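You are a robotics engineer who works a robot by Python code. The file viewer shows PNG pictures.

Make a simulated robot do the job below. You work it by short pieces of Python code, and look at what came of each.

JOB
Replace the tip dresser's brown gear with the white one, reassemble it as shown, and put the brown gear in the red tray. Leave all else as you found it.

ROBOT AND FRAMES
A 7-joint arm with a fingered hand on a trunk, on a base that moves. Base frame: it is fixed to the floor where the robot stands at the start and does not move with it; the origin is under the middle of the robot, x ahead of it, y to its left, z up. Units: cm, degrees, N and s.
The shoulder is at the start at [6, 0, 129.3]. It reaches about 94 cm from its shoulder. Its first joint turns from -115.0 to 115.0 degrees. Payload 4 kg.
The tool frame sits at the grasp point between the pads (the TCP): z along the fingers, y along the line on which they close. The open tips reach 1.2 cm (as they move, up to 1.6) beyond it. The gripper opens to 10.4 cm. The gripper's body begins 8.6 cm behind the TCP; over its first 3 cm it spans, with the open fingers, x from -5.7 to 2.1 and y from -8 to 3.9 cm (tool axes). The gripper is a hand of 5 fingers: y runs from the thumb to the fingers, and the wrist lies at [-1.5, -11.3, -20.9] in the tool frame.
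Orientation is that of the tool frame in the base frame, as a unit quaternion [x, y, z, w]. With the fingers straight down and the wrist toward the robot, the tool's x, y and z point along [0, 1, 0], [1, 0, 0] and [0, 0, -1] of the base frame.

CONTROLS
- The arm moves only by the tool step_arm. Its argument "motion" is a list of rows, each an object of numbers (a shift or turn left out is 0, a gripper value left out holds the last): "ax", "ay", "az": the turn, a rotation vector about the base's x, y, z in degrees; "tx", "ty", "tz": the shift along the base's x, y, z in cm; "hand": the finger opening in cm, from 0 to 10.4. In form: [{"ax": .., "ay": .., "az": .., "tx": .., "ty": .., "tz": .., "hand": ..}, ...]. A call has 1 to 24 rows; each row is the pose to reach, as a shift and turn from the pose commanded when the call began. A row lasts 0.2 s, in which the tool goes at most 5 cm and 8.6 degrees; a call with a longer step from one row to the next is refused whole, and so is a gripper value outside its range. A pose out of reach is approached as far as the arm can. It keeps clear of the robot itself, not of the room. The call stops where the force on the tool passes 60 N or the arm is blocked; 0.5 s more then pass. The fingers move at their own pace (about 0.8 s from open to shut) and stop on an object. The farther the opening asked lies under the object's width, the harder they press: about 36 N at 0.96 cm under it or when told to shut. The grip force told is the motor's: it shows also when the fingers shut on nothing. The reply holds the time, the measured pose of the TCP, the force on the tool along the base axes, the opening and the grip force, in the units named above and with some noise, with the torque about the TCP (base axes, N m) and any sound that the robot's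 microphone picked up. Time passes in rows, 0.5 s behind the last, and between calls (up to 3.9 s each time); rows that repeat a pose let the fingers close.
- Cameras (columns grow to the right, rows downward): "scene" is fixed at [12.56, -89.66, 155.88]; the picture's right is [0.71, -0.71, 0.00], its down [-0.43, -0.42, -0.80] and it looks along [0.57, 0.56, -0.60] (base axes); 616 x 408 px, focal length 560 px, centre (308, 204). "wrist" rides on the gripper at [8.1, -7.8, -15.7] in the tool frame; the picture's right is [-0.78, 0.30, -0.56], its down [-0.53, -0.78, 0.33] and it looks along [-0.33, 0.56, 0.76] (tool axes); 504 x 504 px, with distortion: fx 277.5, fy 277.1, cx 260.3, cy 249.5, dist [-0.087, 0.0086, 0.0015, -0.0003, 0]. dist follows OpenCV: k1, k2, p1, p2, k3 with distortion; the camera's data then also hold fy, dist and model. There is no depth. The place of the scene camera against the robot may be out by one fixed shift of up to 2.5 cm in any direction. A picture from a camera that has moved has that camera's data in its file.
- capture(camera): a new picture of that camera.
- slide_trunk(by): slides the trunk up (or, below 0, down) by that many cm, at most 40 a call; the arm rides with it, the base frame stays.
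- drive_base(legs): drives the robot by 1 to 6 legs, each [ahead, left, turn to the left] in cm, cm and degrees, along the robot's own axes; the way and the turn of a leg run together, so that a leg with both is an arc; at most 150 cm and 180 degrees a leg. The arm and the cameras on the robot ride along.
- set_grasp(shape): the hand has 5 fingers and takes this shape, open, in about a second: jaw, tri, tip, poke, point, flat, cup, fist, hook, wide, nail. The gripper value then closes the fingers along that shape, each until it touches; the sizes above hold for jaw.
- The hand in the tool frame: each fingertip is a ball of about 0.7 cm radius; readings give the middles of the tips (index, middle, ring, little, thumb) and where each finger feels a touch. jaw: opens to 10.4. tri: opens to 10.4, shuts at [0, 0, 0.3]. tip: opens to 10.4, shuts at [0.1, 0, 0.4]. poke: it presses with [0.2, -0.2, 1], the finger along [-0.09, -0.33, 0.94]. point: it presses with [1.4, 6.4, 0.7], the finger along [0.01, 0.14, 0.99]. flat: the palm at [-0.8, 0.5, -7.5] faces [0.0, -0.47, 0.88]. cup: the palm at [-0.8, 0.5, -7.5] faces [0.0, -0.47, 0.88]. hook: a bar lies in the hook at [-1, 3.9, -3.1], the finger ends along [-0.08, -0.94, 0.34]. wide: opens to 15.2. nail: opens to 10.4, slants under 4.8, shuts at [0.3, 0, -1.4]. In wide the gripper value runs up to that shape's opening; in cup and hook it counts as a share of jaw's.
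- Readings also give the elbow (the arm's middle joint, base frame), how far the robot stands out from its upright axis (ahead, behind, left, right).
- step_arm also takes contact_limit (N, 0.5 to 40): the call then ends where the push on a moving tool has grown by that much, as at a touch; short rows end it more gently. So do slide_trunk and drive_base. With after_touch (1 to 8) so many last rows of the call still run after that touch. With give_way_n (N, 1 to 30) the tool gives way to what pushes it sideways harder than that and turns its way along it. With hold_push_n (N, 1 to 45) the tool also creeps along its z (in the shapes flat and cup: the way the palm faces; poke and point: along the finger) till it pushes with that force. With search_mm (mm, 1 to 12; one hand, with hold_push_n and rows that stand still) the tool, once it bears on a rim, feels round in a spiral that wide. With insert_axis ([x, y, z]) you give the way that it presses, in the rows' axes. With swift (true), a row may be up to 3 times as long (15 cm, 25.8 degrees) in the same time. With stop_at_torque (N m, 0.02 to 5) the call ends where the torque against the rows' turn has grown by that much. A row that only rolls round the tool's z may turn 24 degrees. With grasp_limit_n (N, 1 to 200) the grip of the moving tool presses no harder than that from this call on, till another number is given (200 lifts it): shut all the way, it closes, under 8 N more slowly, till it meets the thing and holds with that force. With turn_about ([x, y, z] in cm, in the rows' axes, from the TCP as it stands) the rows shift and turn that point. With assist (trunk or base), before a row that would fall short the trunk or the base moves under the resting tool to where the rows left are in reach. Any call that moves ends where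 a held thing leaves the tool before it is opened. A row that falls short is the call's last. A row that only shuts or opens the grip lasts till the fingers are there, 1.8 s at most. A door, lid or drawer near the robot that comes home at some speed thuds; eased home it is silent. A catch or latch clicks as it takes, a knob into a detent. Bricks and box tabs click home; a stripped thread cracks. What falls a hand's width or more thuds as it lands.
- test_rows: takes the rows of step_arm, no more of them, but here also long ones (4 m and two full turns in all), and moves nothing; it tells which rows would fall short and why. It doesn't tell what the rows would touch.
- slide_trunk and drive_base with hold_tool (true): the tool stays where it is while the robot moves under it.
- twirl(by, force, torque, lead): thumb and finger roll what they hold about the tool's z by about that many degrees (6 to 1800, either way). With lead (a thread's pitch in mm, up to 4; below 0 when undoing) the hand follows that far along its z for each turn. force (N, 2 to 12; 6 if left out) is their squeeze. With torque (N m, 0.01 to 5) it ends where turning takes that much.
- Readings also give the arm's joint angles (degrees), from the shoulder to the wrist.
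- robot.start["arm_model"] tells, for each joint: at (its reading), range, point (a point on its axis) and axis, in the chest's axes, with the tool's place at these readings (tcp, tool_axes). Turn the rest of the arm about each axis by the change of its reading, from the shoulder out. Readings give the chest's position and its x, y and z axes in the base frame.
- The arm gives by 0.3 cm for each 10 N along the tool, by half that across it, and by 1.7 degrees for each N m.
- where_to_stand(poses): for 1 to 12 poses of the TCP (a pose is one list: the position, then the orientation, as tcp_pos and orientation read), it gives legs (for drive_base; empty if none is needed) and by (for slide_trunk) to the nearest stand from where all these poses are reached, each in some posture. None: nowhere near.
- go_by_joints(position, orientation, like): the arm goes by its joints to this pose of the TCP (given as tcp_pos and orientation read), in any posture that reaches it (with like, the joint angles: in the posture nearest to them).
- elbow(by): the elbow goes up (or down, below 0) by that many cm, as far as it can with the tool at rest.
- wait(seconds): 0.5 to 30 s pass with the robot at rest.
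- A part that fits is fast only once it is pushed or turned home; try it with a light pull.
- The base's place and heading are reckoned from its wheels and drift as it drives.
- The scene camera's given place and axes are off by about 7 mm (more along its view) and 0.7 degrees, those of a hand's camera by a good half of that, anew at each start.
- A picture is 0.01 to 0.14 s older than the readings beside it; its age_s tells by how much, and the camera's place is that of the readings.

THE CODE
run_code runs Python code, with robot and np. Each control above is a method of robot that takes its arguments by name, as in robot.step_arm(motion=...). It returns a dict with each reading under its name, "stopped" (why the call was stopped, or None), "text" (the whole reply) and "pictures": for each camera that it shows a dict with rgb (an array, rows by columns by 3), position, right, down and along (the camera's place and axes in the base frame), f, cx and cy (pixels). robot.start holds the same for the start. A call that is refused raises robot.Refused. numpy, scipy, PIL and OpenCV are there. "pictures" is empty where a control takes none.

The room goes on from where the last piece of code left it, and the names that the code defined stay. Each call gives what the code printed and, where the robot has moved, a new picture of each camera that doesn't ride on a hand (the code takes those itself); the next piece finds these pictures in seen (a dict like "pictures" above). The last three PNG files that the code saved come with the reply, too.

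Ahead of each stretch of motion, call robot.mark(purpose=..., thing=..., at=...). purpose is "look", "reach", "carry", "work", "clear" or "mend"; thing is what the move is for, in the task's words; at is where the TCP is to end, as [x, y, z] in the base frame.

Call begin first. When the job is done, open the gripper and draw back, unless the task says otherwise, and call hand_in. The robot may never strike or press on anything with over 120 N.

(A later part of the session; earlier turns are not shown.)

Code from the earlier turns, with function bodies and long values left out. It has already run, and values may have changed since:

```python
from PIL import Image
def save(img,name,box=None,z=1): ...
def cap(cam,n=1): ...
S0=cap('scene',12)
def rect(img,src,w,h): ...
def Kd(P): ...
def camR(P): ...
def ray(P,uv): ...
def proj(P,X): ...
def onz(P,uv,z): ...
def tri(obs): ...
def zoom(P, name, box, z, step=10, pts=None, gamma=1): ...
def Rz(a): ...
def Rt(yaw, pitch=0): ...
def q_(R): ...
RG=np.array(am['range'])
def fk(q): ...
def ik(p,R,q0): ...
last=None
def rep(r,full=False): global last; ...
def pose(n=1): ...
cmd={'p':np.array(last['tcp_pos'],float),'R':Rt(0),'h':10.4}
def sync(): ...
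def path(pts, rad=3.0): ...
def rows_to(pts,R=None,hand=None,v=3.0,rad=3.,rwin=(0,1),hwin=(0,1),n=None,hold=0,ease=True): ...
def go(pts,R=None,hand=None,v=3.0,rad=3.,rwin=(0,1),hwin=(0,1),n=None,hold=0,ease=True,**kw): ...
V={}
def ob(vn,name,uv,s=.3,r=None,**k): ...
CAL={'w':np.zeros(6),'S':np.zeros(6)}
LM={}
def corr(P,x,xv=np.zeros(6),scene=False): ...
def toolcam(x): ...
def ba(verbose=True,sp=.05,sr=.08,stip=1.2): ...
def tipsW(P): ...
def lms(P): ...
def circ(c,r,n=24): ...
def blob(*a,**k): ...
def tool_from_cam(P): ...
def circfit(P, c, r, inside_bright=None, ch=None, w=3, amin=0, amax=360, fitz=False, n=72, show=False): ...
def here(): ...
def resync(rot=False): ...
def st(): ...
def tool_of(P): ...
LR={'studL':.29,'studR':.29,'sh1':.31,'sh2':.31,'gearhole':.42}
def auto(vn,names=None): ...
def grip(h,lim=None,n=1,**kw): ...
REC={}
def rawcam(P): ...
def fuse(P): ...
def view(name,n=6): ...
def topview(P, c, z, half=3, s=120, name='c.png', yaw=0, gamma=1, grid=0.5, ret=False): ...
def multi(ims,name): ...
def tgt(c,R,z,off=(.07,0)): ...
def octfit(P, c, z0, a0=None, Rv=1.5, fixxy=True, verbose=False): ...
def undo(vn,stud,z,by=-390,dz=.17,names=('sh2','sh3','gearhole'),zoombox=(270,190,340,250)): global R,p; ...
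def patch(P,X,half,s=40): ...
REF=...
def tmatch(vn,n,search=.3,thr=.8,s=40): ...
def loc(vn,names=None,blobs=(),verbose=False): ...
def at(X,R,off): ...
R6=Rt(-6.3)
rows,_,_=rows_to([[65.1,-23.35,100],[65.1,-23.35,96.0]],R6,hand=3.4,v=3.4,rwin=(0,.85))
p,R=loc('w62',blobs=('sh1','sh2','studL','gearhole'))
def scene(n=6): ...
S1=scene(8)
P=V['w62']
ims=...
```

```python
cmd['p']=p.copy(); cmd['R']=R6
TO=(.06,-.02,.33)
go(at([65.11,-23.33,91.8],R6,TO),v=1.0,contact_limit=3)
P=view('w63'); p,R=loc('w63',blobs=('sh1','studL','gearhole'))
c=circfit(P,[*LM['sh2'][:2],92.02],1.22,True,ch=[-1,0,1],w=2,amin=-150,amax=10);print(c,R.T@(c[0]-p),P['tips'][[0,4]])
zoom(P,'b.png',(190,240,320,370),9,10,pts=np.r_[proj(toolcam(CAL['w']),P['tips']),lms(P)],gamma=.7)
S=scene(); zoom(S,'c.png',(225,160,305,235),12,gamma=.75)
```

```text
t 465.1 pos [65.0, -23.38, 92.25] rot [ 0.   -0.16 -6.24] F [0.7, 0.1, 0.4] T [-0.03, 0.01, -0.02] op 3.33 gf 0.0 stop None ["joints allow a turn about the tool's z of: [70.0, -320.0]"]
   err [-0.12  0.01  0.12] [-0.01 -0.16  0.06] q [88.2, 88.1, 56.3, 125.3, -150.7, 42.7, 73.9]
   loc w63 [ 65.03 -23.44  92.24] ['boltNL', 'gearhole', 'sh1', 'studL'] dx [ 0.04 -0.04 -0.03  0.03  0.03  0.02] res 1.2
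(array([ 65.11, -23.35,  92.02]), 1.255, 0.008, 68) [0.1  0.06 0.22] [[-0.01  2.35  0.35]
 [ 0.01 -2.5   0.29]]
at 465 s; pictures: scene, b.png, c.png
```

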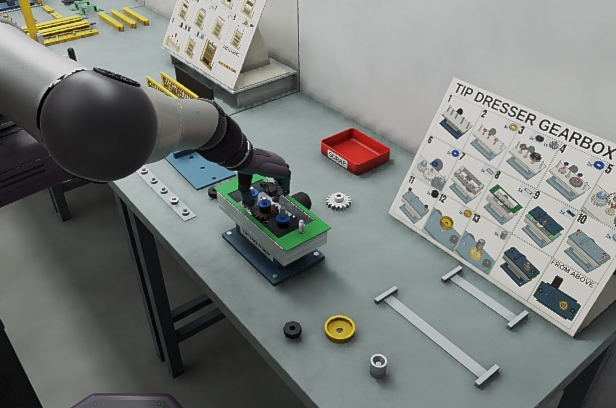

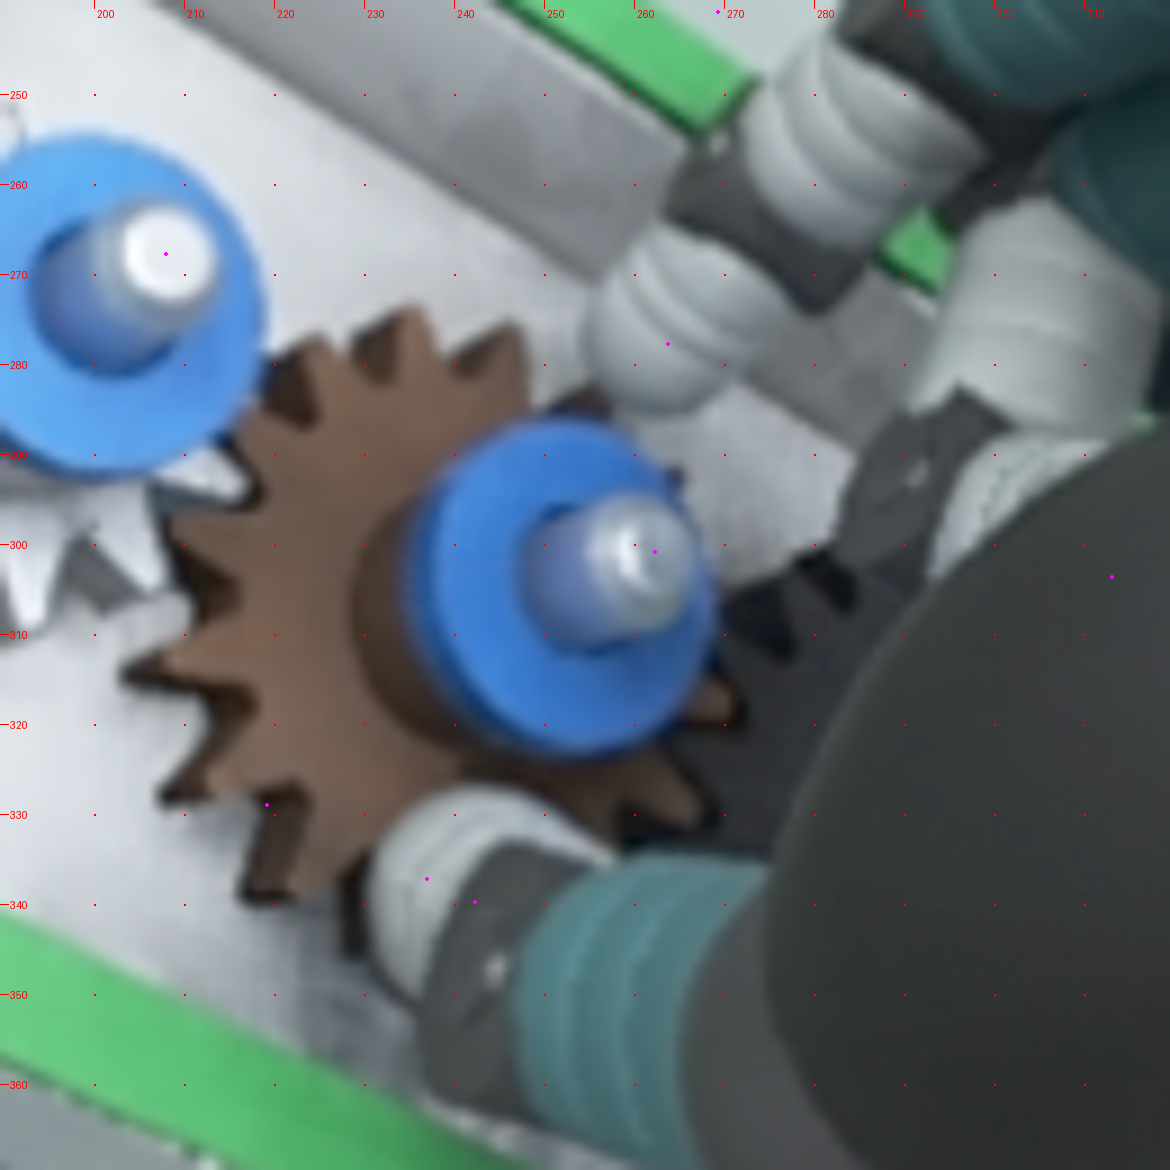

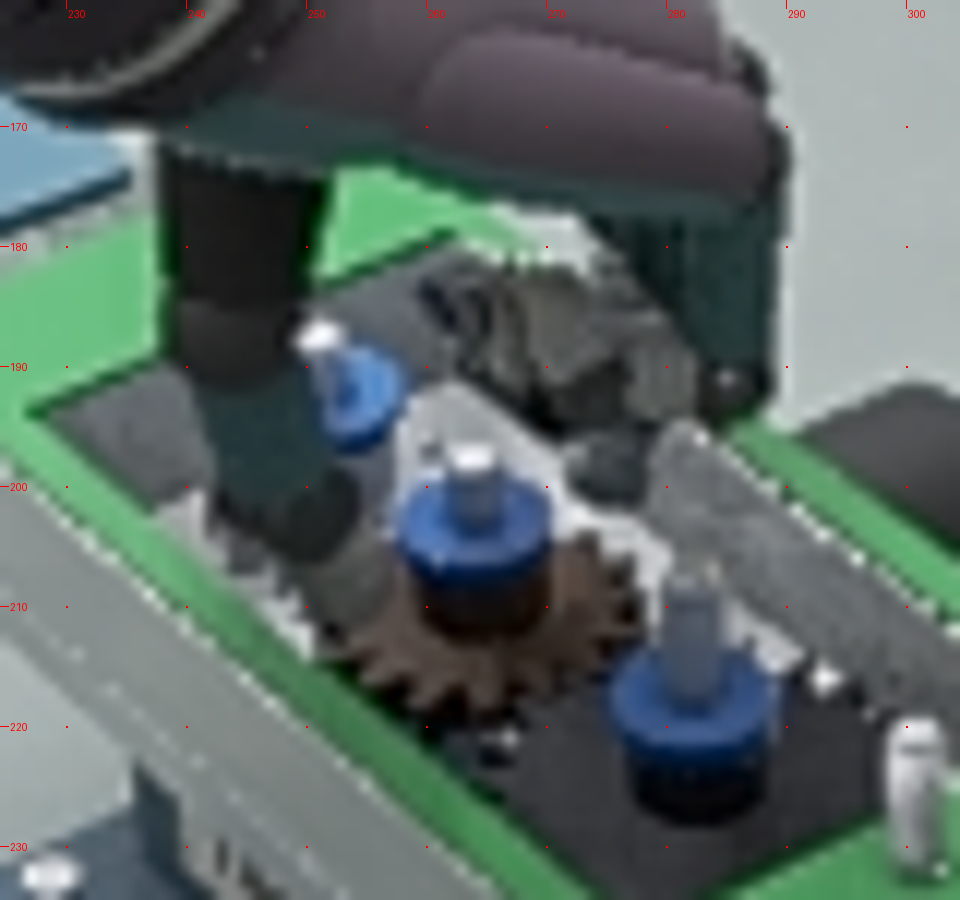

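```python
d=R@np.array([.04,.07,.13])
r=rep(robot.step_arm(motion=[dict(tx=d[0],ty=d[1],tz=d[2])]*2+[dict(tx=d[0],ty=d[1],tz=d[2],hand=1.6)]*3,grasp_limit_n=4)); print(np.array(r['fingertips'])[[0,4]])
P=view('w64'); p,R=loc('w64',blobs=('sh1','studL','gearhole'))
c=circfit(P,[*LM['sh2'][:2],92.02],1.22,True,ch=[-1,0,1],w=2,amin=-150,amax=-20);print(c,R.T@(c[0]-p))
zoom(P,'b.png',(190,240,320,370),9,10,pts=np.r_[proj(toolcam(CAL['w']),P['tips']),lms(P)],gamma=.7)
```

```text
t 467.5 pos [65.15, -23.42, 92.04] rot [ 0.   -0.16 -6.24] F [-0.2, 0.5, 0.6] T [0.01, -0.02, -0.01] op 1.62 gf 2.2 stop None ['mean force: [0.06, 0.0, 0.37]', 'touch: [[0.09, 1.15, 0.51], -, -, -, [0.09, -1.22, 0.24]]', "joints allow a turn about the tool's z of: [70.0, -320.0]"]
[[ 0.04  1.62  0.46]
 [ 0.03 -1.93  0.3 ]]
   loc w64 [ 65.19 -23.44  92.04] ['boltNL', 'gearhole', 'sh1', 'studL'] dx [-0.01 -0.   -0.03  0.02  0.03  0.02] res 1.4
(array([ 65.15, -23.3 ,  92.02]), 1.245, 0.007, 72) [ 0.14 -0.05  0.02]
at 468 s; pictures: scene, b.png
```

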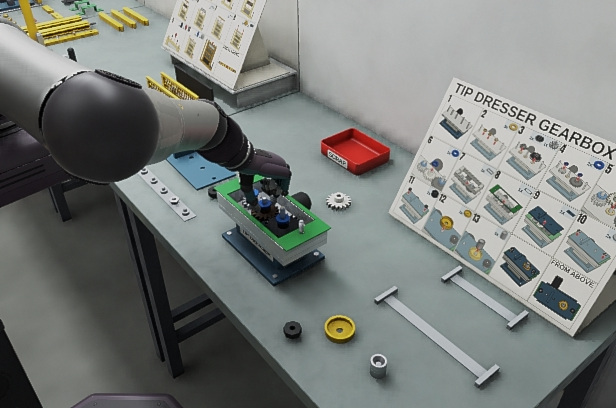

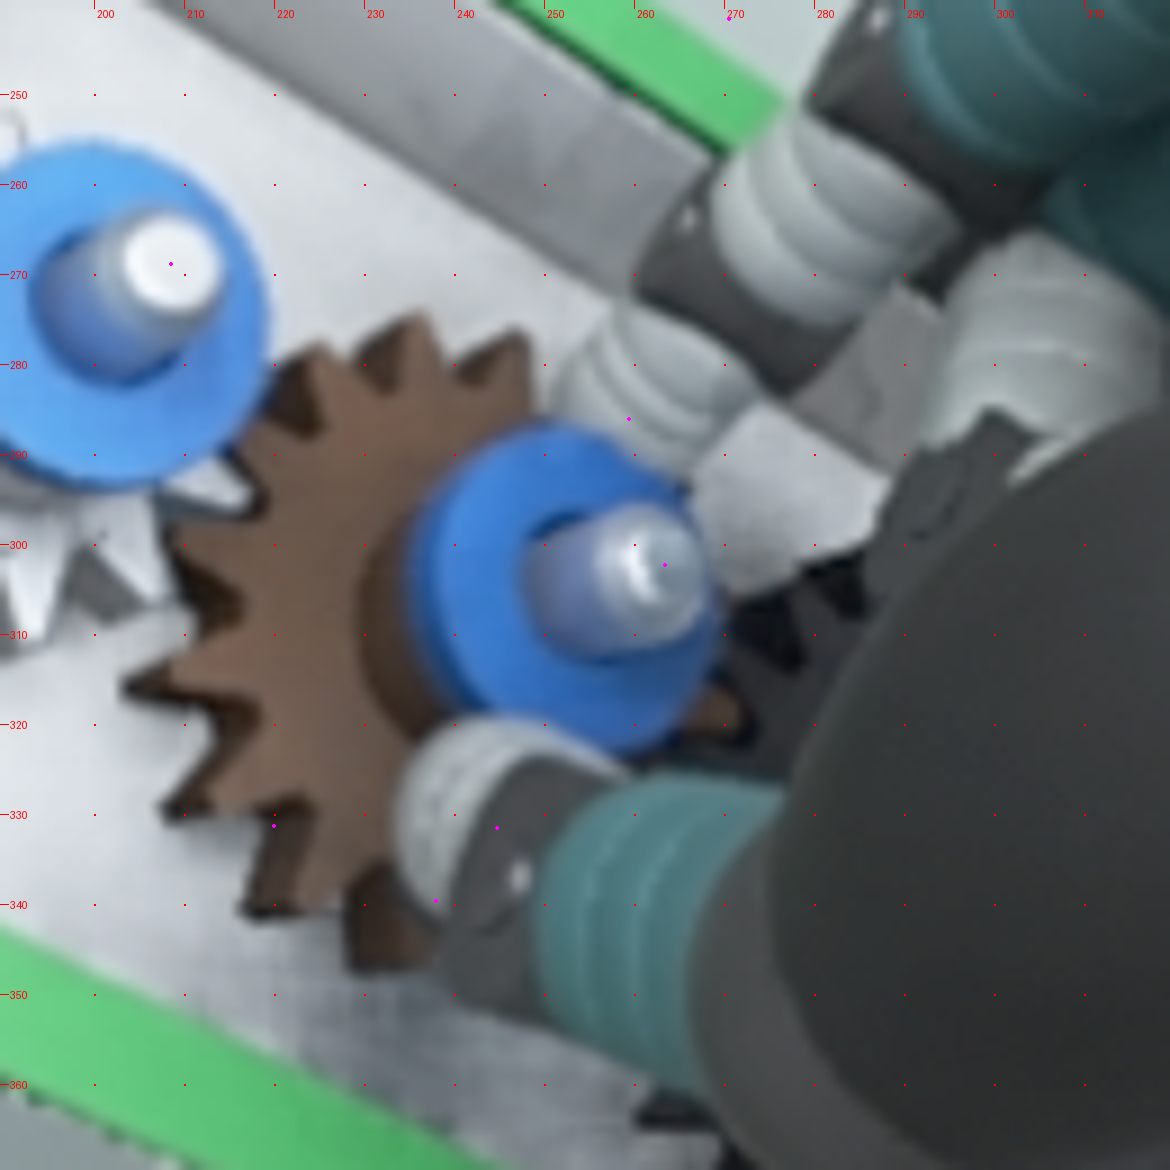

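```python
cmd['p']=p.copy(); REC['spacer_pick']=(p.copy(),R6)
robot.mark(purpose='carry',thing='blue spacer',at=[65.15,-23.4,94.8])
go(p+[0,.04,2.7],v=.7)
P=view('w65'); p,R=loc('w65',blobs=('sh1','studL','gearhole')); print(P['tips'][[0,4]])
c=circfit(P,[*LM['sh2'][:2],p[2]-.05],1.22,True,ch=[-1,0,1],w=2,amin=-150,amax=-20);print(c,R.T@(c[0]-p))
zoom(P,'b.png',(190,240,320,370),9,10,pts=np.r_[proj(toolcam(CAL['w']),P['tips'])],gamma=.7)
S=scene(); zoom(S,'c.png',(225,160,305,235),12,gamma=.75)
```

```text
t 469.2 pos [65.12, -23.37, 94.76] rot [ 0.   -0.16 -6.24] F [0.3, -0.7, 0.1] T [0.03, 0.02, -0.02] op 1.83 gf 3.3 stop None ['touch: [[0.03, 1.12, 0.44], -, -, -, [0.2, -1.32, 0.29]]', "joints allow a turn about the tool's z of: [110.0, -320.0]"]
   err [-0.07  0.03  0.02] [-0.01 -0.16  0.06] q [88.2, 84.1, 59.0, 127.3, -146.1, 42.7, 73.6]
   loc w65 [ 65.15 -23.33  94.77] ['boltNL', 'gearhole', 'sh1', 'studL'] dx [ 0.05 -0.01 -0.03  0.03  0.04  0.03] res 1.4
[[ 0.06  1.65  0.44]
 [ 0.11 -1.87  0.26]]
(array([ 65.1 , -23.17,  94.72]), 1.233, 0.008, 72) [ 0.15 -0.07  0.05]
at 469 s; pictures: scene, b.png, c.png
```

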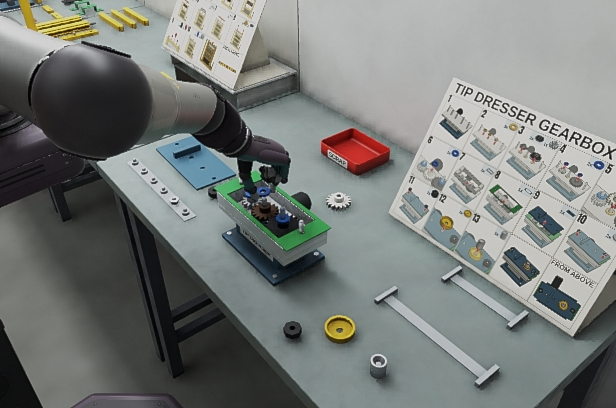

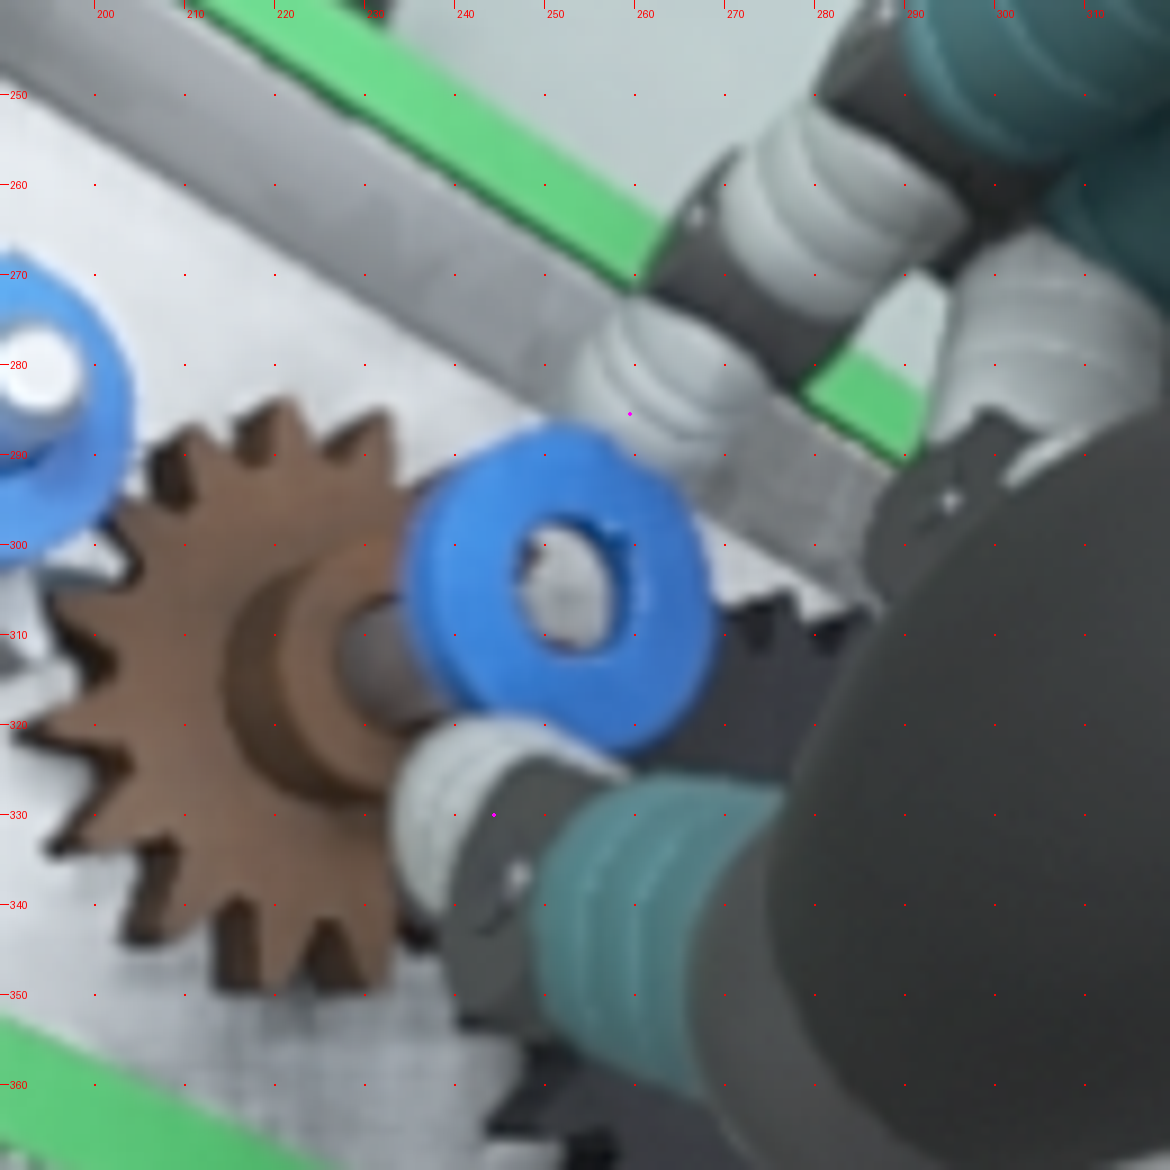

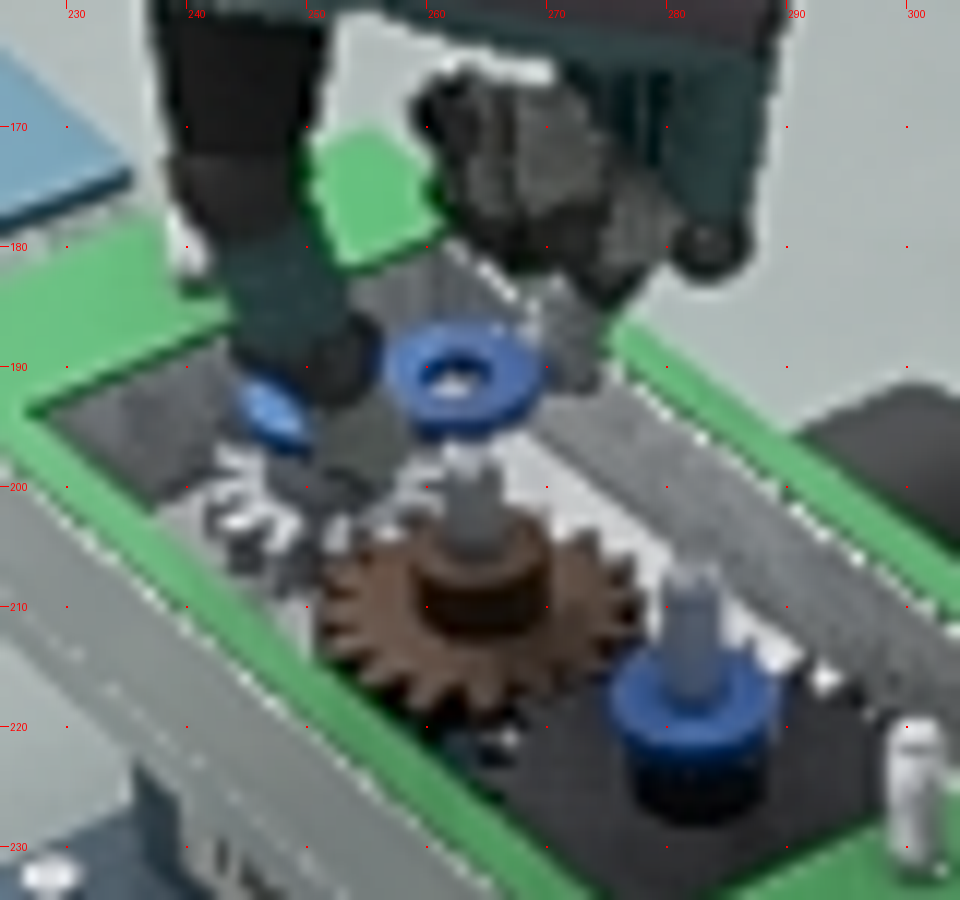

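```python
cmd['p']=p.copy()
SO=np.array([.15,-.07,.55])
t=at([*LM['p1'][:2],83.57+.8],R6,SO)
robot.mark(purpose='carry',thing='blue spacer',at=[float(t[0]),float(t[1]),83.5])
pts=[p+[0,0,3.0],[t[0],t[1],97.8],t]
rows,_,_=rows_to(pts,v=3,rad=3); print(robot.test_rows(motion=rows)['text'])
go(pts,v=3,rad=3,hold=1); print(last['elbow'])
P=view('w66'); p,R=loc('w66')
for n in ('p3',): print(circfit(P,[*LM[n][:2],82.92],.78,None,w=2),LM[n])
print(circfit(P,[*LM['p2'][:2],83.22],1.1,None,w=2))
c=circfit(P,p+R@[.15,-.07,.05],1.22,True,ch=[-1,0,1],w=2,amin=-150,amax=-20);print(c,R.T@(c[0]-p),LM['p1'])
zoom(P,'a.png',(0,0,504,504),2,0,pts=lms(P))
zoom(P,'b.png',(190,240,320,370),9,10,pts=lms(P))
```

```text
every row is in reach
fingertips at the last pose, as now bent (base frame): [[60.9, -4.4, 84.5], [58.8, -5.0, 90.2], [58.3, -6.7, 91.0], [58.1, -7.8, 91.5], [57.3, -4.0, 84.6]]
t 473.6 pos [59.15, -4.16, 87.25] rot [-0.16  0.   -6.  ] F [-0.2, -0.5, -0.2] T [0.02, 0.02, -0.01] op 1.96 gf 3.2 stop None ['touch: [[0.21, 1.17, 0.39], -, -, -, [0.28, -1.32, 0.28]]', 'out of reach, approached as far as the arm can: row 14 (row 14: joint 5 at its end (1 is at the shoulder); short by 1.1 cm and 0.0 degrees)', "joints allow a turn about the tool's z of: [70.0, 0.0]"]
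   err [-0.07  0.12  2.33] [-0.16  0.01  0.3 ] q [9.1, 74.0, 17.0, 133.2, -164.5, 65.7, 164.8]
[62.06, -14.48, 138.19]
   loc w66 [59.16 -4.08 87.26] ['gearhole', 'qNR', 'qFR'] dx [-0.02  0.05  0.01 -0.05  0.   -0.01] res 0.8
(array([60.23,  5.84, 82.92]), 0.767, 0.008, 49) [60.27  5.89 83.51]
(array([59.72,  0.83, 83.22]), 1.098, 0.009, 72)
(array([59.14, -3.83, 87.21]), 1.212, 0.001, 72) [ 0.24 -0.05  0.05] [59.17 -4.12 83.57]
at 474 s; pictures: scene, a.png, b.png
```

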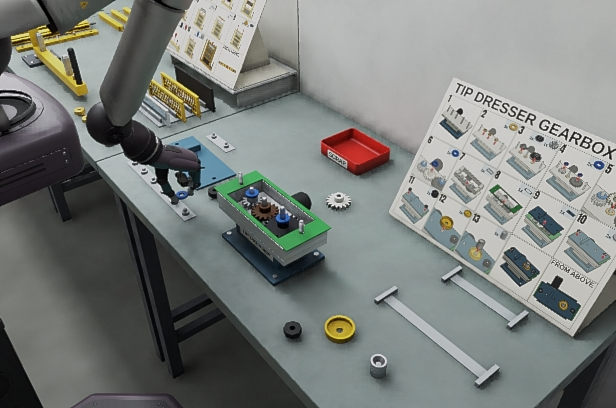

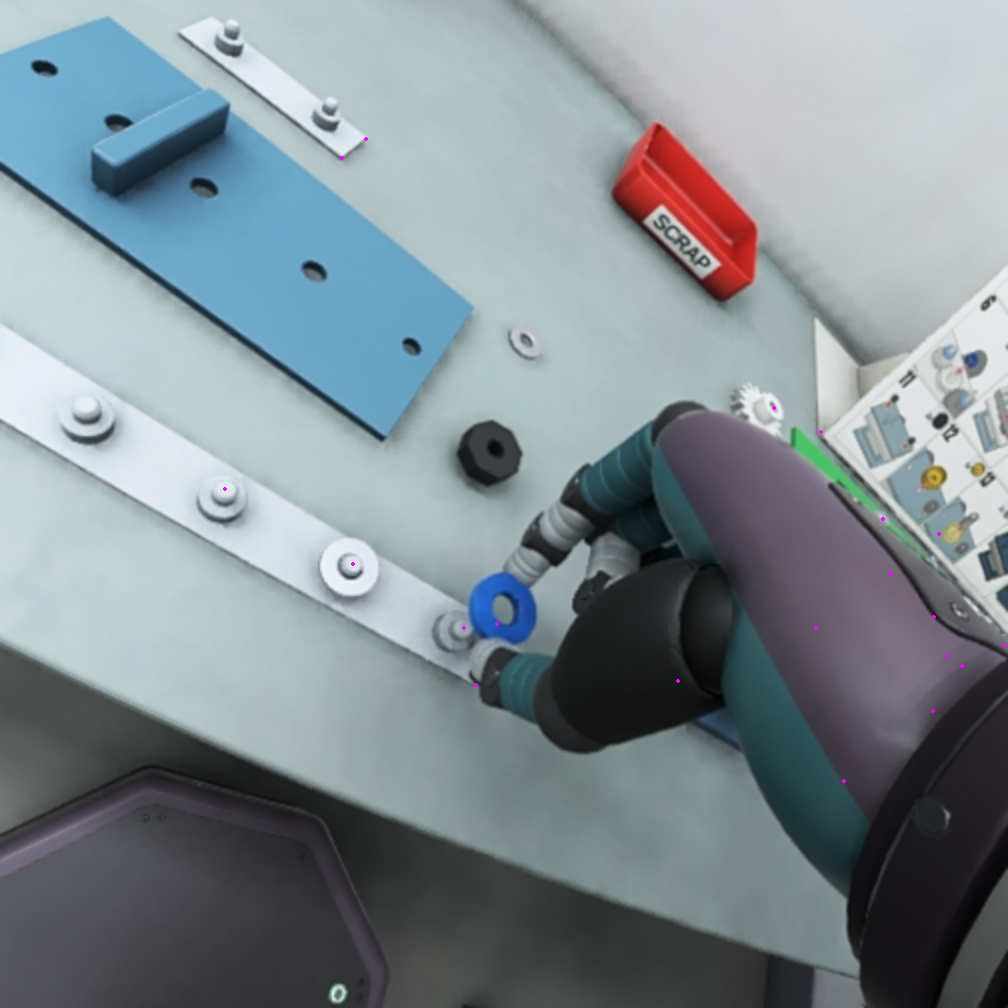

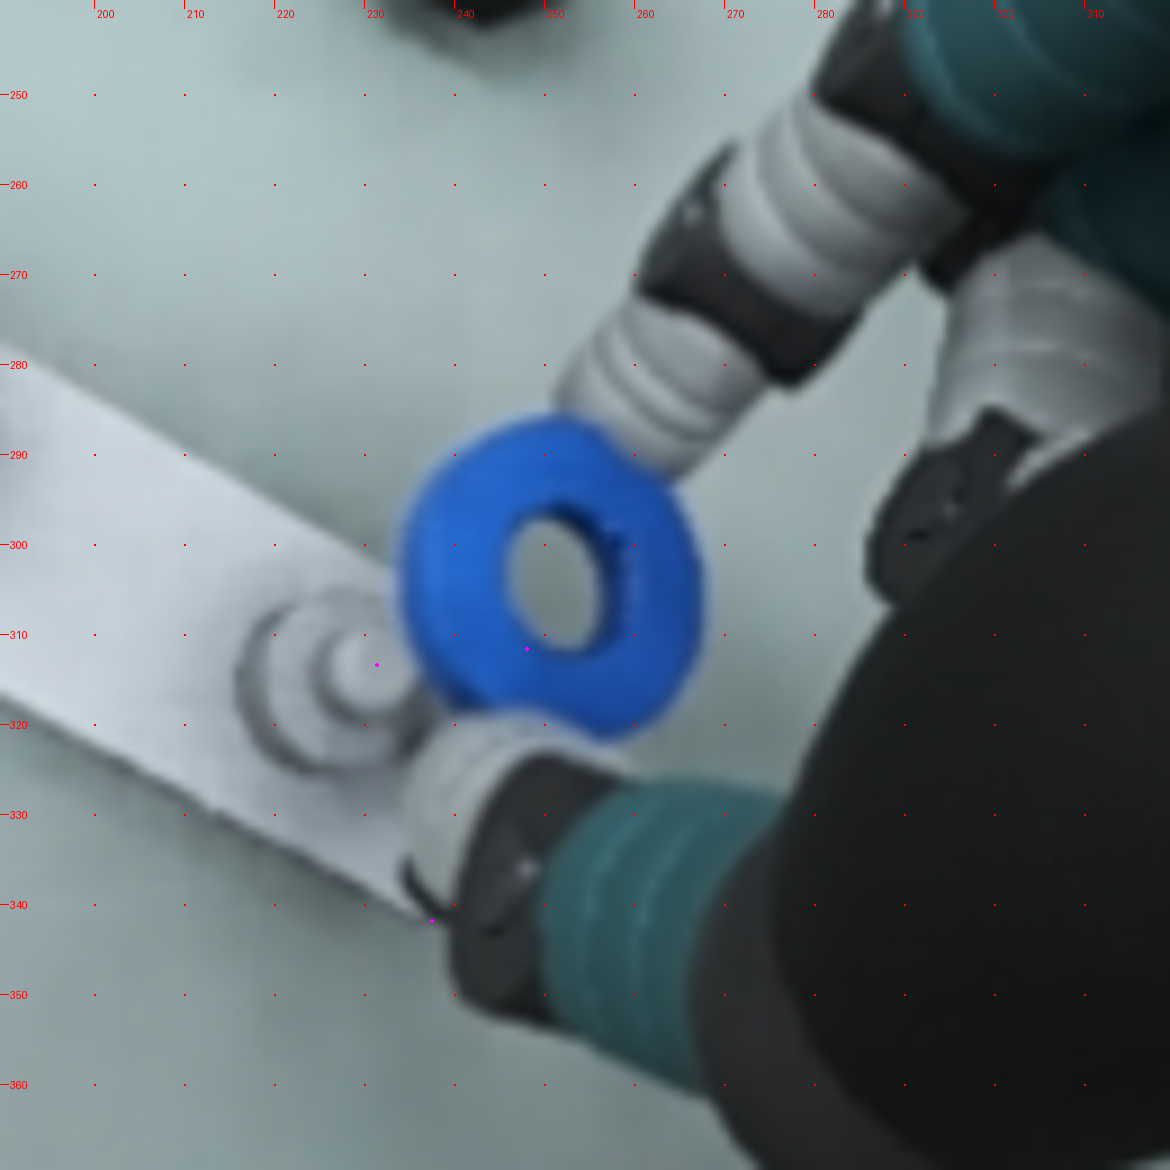

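```python
cmd['p']=p.copy()
SO=np.array([.25,-.05,.55])
for yaw in (-6.3,-15,-25,-35,5):
    Rr=Rt(yaw); t=at([*LM['p1'][:2],82.92],Rr,SO)
    rows,_,_=rows_to([t+[0,0,2],t],Rr,v=1,rwin=(0,.5)); print(yaw,robot.test_rows(motion=rows)['text'][:260])
    q,e=ik(t-np.array(last['chest position']),Rr,np.array(last['joint angles']).clip(RG[:,0]+.5,RG[:,1]-.5)); print('   ',q.round(0),round(e,2))
```

```text
-6.3 would fall short: row 4, 5, 6 (row 4: joint 5, 7 at its end (1 is at the shoulder); short by 0.9 cm and 1.0 degrees; another posture of the arm reaches the last pose; with assist the robot looks for a place from which the rows are in reach)
fingertips at the l
    [   1.   79.   12.  128. -164.   66.  172.] 0.7
-15 every row is in reach
fingertips at the last pose, as now bent (base frame): [[60.9, -4.9, 83.2], [58.7, -5.2, 89.0], [58.0, -6.7, 89.7], [57.6, -7.9, 90.3], [57.5, -4.0, 83.3]]
    [  30.   92.   31.  127. -164.   77.  144.] 0.0
-25 every row is in reach
fingertips at the last pose, as now bent (base frame): [[60.7, -5.2, 83.2], [58.5, -5.1, 89.0], [57.6, -6.5, 89.7], [57.0, -7.5, 90.3], [57.5, -3.7, 83.3]]
    [  30.   95.   35.  126. -157.   83.  149.] 0.0
-35 every row is in reach
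fingertips at the last pose, as now bent (base frame): [[60.5, -5.5, 83.2], [58.4, -4.9, 89.0], [57.2, -6.2, 89.7], [56.4, -7.1, 90.3], [57.6, -3.4, 83.3]]
    [  28.   96.   38.  125. -149.   87.  155.] 0.0
5 would fall short: row 2, 3, 4, 5, 6 (row 2: joint 5 at its end (1 is at the shoulder); short by 0.9 cm and 6.0 degrees; another posture of the arm reaches the last pose; with assist the robot looks for a place from which the rows are in reach)
fingertips at th
    [  16.   80.   23.  127. -164.   63.  146.] 3.43
at 474 s; pictures: scene
```

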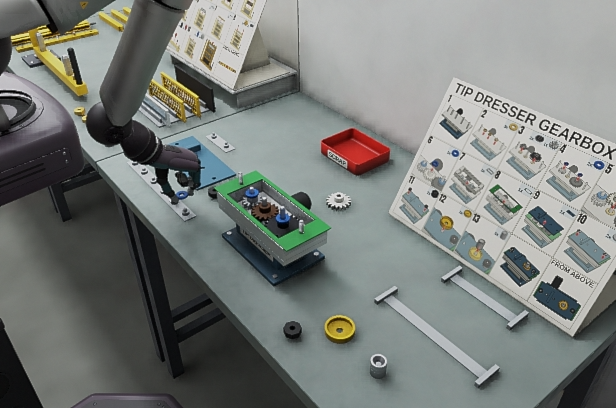

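```python
import inspect
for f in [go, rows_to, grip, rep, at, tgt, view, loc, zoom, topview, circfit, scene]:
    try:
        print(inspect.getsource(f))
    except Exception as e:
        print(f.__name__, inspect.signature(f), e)
print(cmd)
print({k:np.round(v,2).tolist() for k,v in LM.items()})
print(last.get('text'))
```

```text
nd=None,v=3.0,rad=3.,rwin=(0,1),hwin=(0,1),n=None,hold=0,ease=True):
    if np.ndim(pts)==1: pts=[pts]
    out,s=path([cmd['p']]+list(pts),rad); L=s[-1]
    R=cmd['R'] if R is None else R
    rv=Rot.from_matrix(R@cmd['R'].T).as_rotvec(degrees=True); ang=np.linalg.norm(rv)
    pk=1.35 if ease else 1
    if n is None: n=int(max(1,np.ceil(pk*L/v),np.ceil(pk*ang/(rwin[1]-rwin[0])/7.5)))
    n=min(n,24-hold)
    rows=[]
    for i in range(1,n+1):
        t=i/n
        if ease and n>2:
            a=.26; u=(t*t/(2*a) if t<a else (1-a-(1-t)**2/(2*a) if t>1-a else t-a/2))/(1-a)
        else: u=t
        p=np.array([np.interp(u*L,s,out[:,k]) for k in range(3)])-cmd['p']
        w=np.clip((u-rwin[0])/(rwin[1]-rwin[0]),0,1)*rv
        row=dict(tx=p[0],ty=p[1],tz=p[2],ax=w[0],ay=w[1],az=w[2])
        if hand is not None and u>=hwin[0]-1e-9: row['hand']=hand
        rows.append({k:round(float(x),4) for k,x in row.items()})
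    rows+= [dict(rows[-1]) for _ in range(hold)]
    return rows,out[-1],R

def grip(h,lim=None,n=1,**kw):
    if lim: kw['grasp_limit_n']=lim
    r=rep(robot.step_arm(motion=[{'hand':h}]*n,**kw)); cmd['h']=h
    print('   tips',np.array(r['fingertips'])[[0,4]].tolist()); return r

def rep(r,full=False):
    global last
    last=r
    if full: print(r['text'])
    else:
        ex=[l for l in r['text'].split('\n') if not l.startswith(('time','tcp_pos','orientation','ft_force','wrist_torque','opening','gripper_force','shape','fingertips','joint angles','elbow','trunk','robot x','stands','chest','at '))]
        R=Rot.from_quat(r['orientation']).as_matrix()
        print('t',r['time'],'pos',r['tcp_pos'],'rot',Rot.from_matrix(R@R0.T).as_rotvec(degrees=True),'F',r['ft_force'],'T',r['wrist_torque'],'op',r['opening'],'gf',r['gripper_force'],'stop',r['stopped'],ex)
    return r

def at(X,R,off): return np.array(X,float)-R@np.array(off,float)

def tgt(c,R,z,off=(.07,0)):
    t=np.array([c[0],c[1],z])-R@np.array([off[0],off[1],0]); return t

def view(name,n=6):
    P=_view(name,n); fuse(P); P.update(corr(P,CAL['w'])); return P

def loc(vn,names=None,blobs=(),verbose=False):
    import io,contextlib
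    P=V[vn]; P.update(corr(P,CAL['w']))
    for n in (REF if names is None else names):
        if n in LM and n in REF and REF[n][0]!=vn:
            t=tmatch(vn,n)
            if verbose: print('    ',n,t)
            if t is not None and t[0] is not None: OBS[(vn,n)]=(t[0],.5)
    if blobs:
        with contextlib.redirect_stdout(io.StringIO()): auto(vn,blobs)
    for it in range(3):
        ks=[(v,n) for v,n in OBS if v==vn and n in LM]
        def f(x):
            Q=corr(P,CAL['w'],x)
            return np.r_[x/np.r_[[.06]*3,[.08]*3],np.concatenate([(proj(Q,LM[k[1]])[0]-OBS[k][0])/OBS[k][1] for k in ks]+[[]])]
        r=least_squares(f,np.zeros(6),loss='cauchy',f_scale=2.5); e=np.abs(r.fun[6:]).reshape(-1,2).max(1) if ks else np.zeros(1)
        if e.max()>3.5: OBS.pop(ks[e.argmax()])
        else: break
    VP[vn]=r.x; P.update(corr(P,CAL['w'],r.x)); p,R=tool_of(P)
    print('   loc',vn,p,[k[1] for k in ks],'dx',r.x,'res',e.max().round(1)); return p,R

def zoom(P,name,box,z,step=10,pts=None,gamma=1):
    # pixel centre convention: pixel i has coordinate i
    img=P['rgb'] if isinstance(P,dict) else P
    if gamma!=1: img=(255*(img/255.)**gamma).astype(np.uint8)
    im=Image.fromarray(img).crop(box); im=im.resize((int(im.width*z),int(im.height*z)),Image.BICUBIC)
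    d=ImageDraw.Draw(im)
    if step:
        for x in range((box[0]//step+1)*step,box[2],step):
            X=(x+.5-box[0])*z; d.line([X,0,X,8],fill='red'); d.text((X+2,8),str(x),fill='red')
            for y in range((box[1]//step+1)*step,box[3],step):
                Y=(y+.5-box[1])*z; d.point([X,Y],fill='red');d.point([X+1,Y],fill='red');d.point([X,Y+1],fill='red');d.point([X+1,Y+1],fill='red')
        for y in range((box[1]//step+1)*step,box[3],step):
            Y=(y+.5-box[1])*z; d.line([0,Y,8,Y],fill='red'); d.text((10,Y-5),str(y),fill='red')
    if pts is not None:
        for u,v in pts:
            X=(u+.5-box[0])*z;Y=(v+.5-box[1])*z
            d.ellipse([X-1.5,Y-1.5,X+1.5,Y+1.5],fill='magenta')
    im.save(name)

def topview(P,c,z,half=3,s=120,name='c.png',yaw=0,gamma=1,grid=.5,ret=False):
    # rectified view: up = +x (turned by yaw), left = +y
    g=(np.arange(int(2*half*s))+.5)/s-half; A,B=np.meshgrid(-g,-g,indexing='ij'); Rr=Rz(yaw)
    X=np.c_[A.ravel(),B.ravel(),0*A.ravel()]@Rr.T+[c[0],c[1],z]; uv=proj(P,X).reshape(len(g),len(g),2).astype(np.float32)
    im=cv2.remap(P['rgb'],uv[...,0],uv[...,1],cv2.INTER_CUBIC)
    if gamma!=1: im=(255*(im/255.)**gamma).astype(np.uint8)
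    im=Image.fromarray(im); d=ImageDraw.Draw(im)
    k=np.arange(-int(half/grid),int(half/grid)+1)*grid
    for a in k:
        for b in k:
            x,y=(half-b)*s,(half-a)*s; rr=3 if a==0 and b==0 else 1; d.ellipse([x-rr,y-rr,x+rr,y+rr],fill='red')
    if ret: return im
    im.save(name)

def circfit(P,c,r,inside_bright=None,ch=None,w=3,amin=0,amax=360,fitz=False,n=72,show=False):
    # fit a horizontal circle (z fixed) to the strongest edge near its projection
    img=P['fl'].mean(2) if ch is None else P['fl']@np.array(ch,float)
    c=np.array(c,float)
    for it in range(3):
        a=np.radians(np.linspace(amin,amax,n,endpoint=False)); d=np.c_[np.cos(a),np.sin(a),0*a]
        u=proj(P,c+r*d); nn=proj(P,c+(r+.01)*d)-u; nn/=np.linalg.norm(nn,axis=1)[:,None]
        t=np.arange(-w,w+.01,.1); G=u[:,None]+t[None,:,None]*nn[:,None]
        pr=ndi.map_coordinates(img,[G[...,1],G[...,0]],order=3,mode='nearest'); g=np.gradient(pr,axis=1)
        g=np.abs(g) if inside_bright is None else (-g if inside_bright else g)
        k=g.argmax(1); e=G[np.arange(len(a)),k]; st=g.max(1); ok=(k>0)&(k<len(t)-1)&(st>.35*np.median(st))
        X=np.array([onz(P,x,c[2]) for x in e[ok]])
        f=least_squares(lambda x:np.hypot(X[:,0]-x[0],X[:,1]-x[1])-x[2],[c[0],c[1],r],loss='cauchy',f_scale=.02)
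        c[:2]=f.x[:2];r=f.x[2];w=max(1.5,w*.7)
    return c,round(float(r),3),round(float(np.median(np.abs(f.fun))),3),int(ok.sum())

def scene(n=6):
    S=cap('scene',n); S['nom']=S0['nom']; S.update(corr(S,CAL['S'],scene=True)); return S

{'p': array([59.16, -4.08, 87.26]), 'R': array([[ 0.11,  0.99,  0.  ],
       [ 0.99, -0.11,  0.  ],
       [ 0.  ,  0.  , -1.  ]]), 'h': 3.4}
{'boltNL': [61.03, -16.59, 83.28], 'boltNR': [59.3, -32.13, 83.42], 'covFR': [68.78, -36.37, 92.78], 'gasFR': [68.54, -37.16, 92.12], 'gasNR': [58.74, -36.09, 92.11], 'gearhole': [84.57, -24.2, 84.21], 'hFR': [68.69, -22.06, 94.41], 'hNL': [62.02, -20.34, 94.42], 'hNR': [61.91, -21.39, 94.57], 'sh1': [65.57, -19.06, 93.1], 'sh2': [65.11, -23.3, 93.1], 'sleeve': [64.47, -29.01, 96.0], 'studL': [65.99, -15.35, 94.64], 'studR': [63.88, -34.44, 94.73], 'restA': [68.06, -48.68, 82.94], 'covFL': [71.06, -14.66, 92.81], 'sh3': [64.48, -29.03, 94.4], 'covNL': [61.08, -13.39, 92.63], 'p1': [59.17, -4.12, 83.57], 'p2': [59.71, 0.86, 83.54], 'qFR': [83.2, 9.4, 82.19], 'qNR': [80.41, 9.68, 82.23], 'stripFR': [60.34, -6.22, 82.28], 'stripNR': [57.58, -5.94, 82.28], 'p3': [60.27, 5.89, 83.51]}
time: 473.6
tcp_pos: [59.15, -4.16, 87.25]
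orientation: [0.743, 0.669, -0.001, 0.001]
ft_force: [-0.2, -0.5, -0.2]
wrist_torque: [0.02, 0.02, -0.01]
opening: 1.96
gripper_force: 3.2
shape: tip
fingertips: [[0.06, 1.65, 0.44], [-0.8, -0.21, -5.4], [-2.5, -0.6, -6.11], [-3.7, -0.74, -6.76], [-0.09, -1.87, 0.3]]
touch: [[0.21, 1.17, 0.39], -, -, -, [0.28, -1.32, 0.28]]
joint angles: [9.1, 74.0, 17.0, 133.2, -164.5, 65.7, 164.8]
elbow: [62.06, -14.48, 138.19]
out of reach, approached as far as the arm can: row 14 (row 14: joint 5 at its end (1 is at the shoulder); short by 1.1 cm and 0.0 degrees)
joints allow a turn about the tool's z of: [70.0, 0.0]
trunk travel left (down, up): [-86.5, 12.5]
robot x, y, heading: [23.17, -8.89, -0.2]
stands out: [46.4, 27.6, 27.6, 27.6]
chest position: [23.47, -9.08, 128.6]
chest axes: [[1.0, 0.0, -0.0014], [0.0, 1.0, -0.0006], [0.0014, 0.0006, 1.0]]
at 474 s; pictures: none, as the robot has not moved
```

```python
P=view('w67'); p,R=loc('w67',blobs=('p1','p2','p3'))
Image.fromarray(P['rgb']).resize((1008,1008),Image.BICUBIC).save('a.png')
S=scene(); Image.fromarray(S['rgb']).resize((1232,816),Image.BICUBIC).save('b.png')
SO=np.array([.25,-.05,.55])
for yaw in (-15,-25):
    Rg=Rt(yaw); t=at([59.15,-4.14,84.1],Rg,SO)
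    rows,_,_=rows_to([t+[0,0,1],t],Rg,v=1.5)
    print(yaw,t,robot.test_rows(motion=rows)['text'])
```

```text
Traceback (most recent call last):
  File "code92", line 1, in <module>
    P=view('w67'); p,R=loc('w67',blobs=('p1','p2','p3'))
                       ~~~^^^^^^^^^^^^^^^^^^^^^^^^^^^^^^
  File "code53", line 26, in loc
    with contextlib.redirect_stdout(io.StringIO()): auto(vn,blobs)
                                                    ~~~~^^^^^^^^^^
  File "code16", line 10, in auto
    uv=proj(P,LM[n])[0]; c=proj(P,circ(LM[n],LR[n],12)); rr=np.sqrt(cv2.contourArea(c.astype(np.float32))/3.0)
                                             ~~^^^
KeyError: 'p1'
at 474 s; pictures: none, as the robot has not moved
```

```python
print(list(REF.keys()), LR)
P=V['w67']; p,R=loc('w67')
Image.fromarray(P['rgb']).resize((1008,1008),Image.BICUBIC).save('a.png')
S=scene(); Image.fromarray(S['rgb']).resize((1232,816),Image.BICUBIC).save('b.png')
SO=np.array([.25,-.05,.55])
for yaw in (-15,-25):
    Rg=Rt(yaw); t=at([59.15,-4.14,84.1],Rg,SO)
    rows,_,_=rows_to([t+[0,0,1],t],Rg,v=1.5)
    print(yaw,t,robot.test_rows(motion=rows)['text'])
```

```text
['boltNL', 'boltNR', 'gearhole', 'stripNR', 'stripFR', 'qNR', 'qFR', 'sh3'] {'studL': 0.29, 'studR': 0.29, 'sh1': 0.31, 'sh2': 0.31, 'gearhole': 0.42, 'sh3': 0.29, 'boltNL': 0.5, 'boltNR': 0.5}
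   loc w67 [59.16 -4.08 87.26] ['gearhole', 'qNR', 'qFR'] dx [-0.02  0.05  0.01 -0.05  0.   -0.01] res 0.8
-15 [59.13 -4.39 84.65] every row is in reach
fingertips at the last pose, as now bent (base frame): [[60.8, -5.0, 84.4], [58.7, -5.2, 90.2], [58.0, -6.8, 90.9], [57.6, -7.9, 91.5], [57.5, -4.1, 84.5]]
-25 [59.09 -4.39 84.65] every row is in reach
fingertips at the last pose, as now bent (base frame): [[60.7, -5.2, 84.4], [58.5, -5.1, 90.2], [57.6, -6.5, 90.9], [57.0, -7.6, 91.5], [57.5, -3.8, 84.5]]
at 474 s; pictures: scene, a.png, b.png
```

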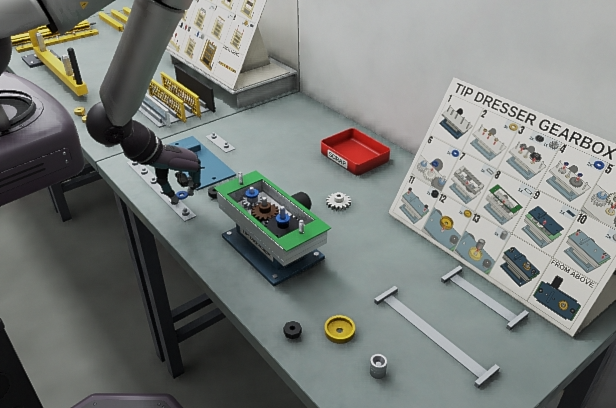

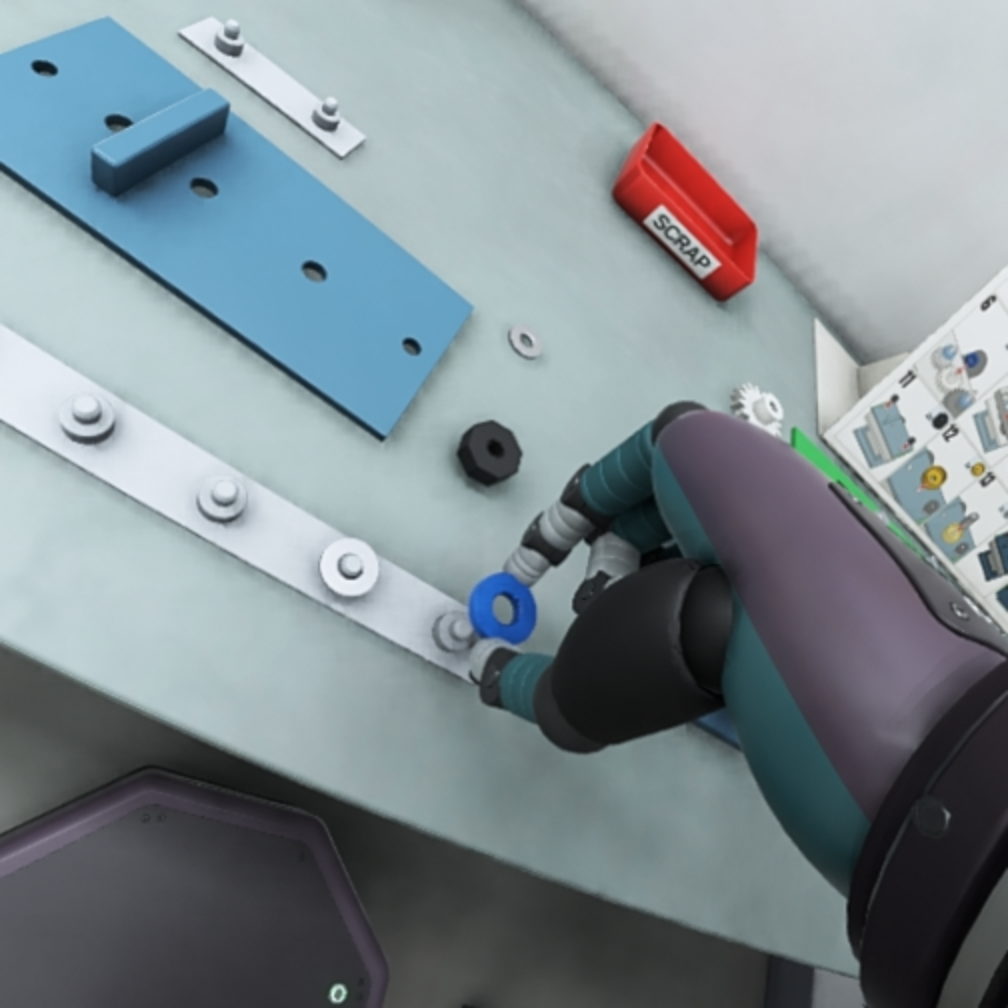

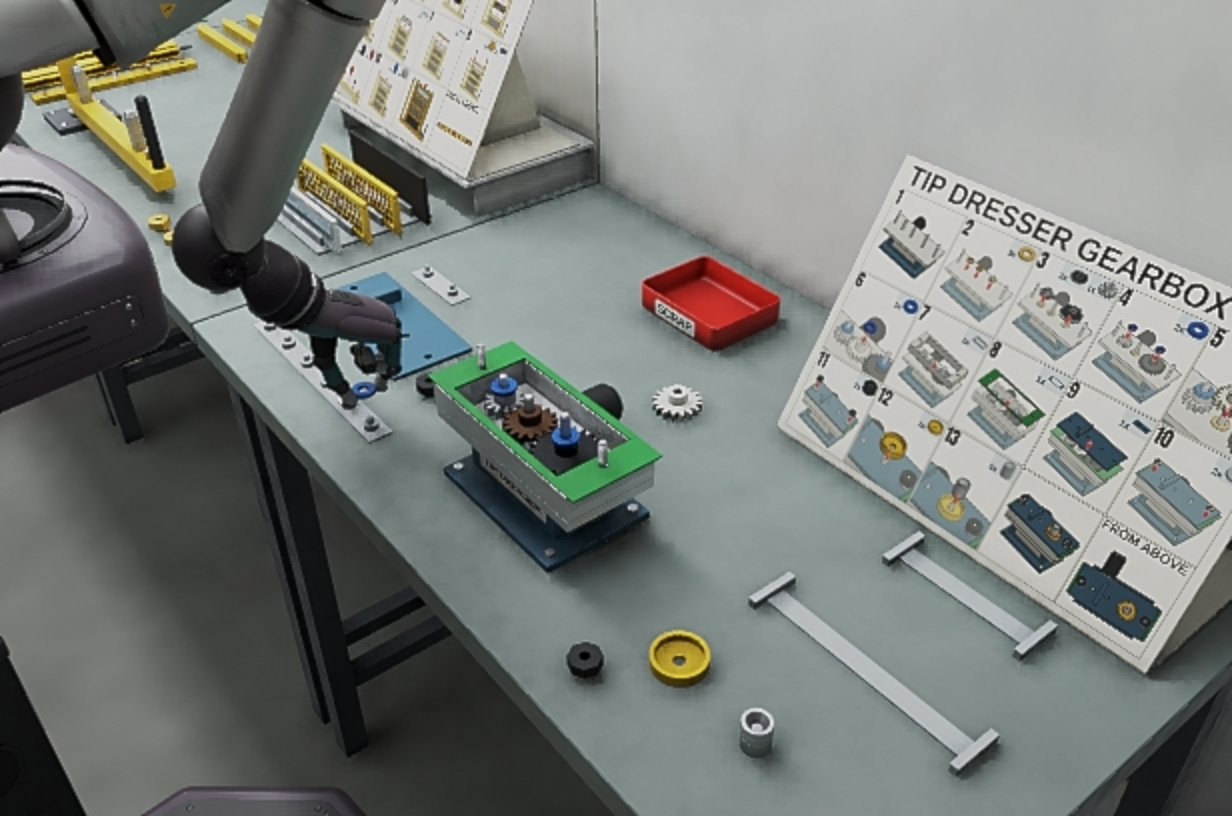

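```python
P=V['w67']; p,R=tool_of(P)
for zt in (0.05,):
    c0=p+R@np.array([.24,-.05,zt])
    o=circfit(P,c0,1.2,True,ch=[-1,0,1],w=3); print(o, R.T@(o[0]-p))
    o=circfit(P,c0,.52,False,ch=[-1,0,1],w=2); print(o, R.T@(o[0]-p))
pts=np.r_[proj(P,circ(c0,1.2,24)),proj(P,circ(c0,.52,12)),proj(P,circ(LM['p1'],.35,10)),proj(P,circ(LM['p2'],.35,10))]
zoom(P,'a.png',(150,255,290,355),8,pts=pts)
```

```text
(array([59.14, -3.79, 87.21]), 1.241, 0.007, 51) [ 0.28 -0.05  0.05]
(array([59.13, -3.79, 87.21]), 0.543, 0.007, 62) [ 0.28 -0.06  0.05]
at 474 s; pictures: a.png
```

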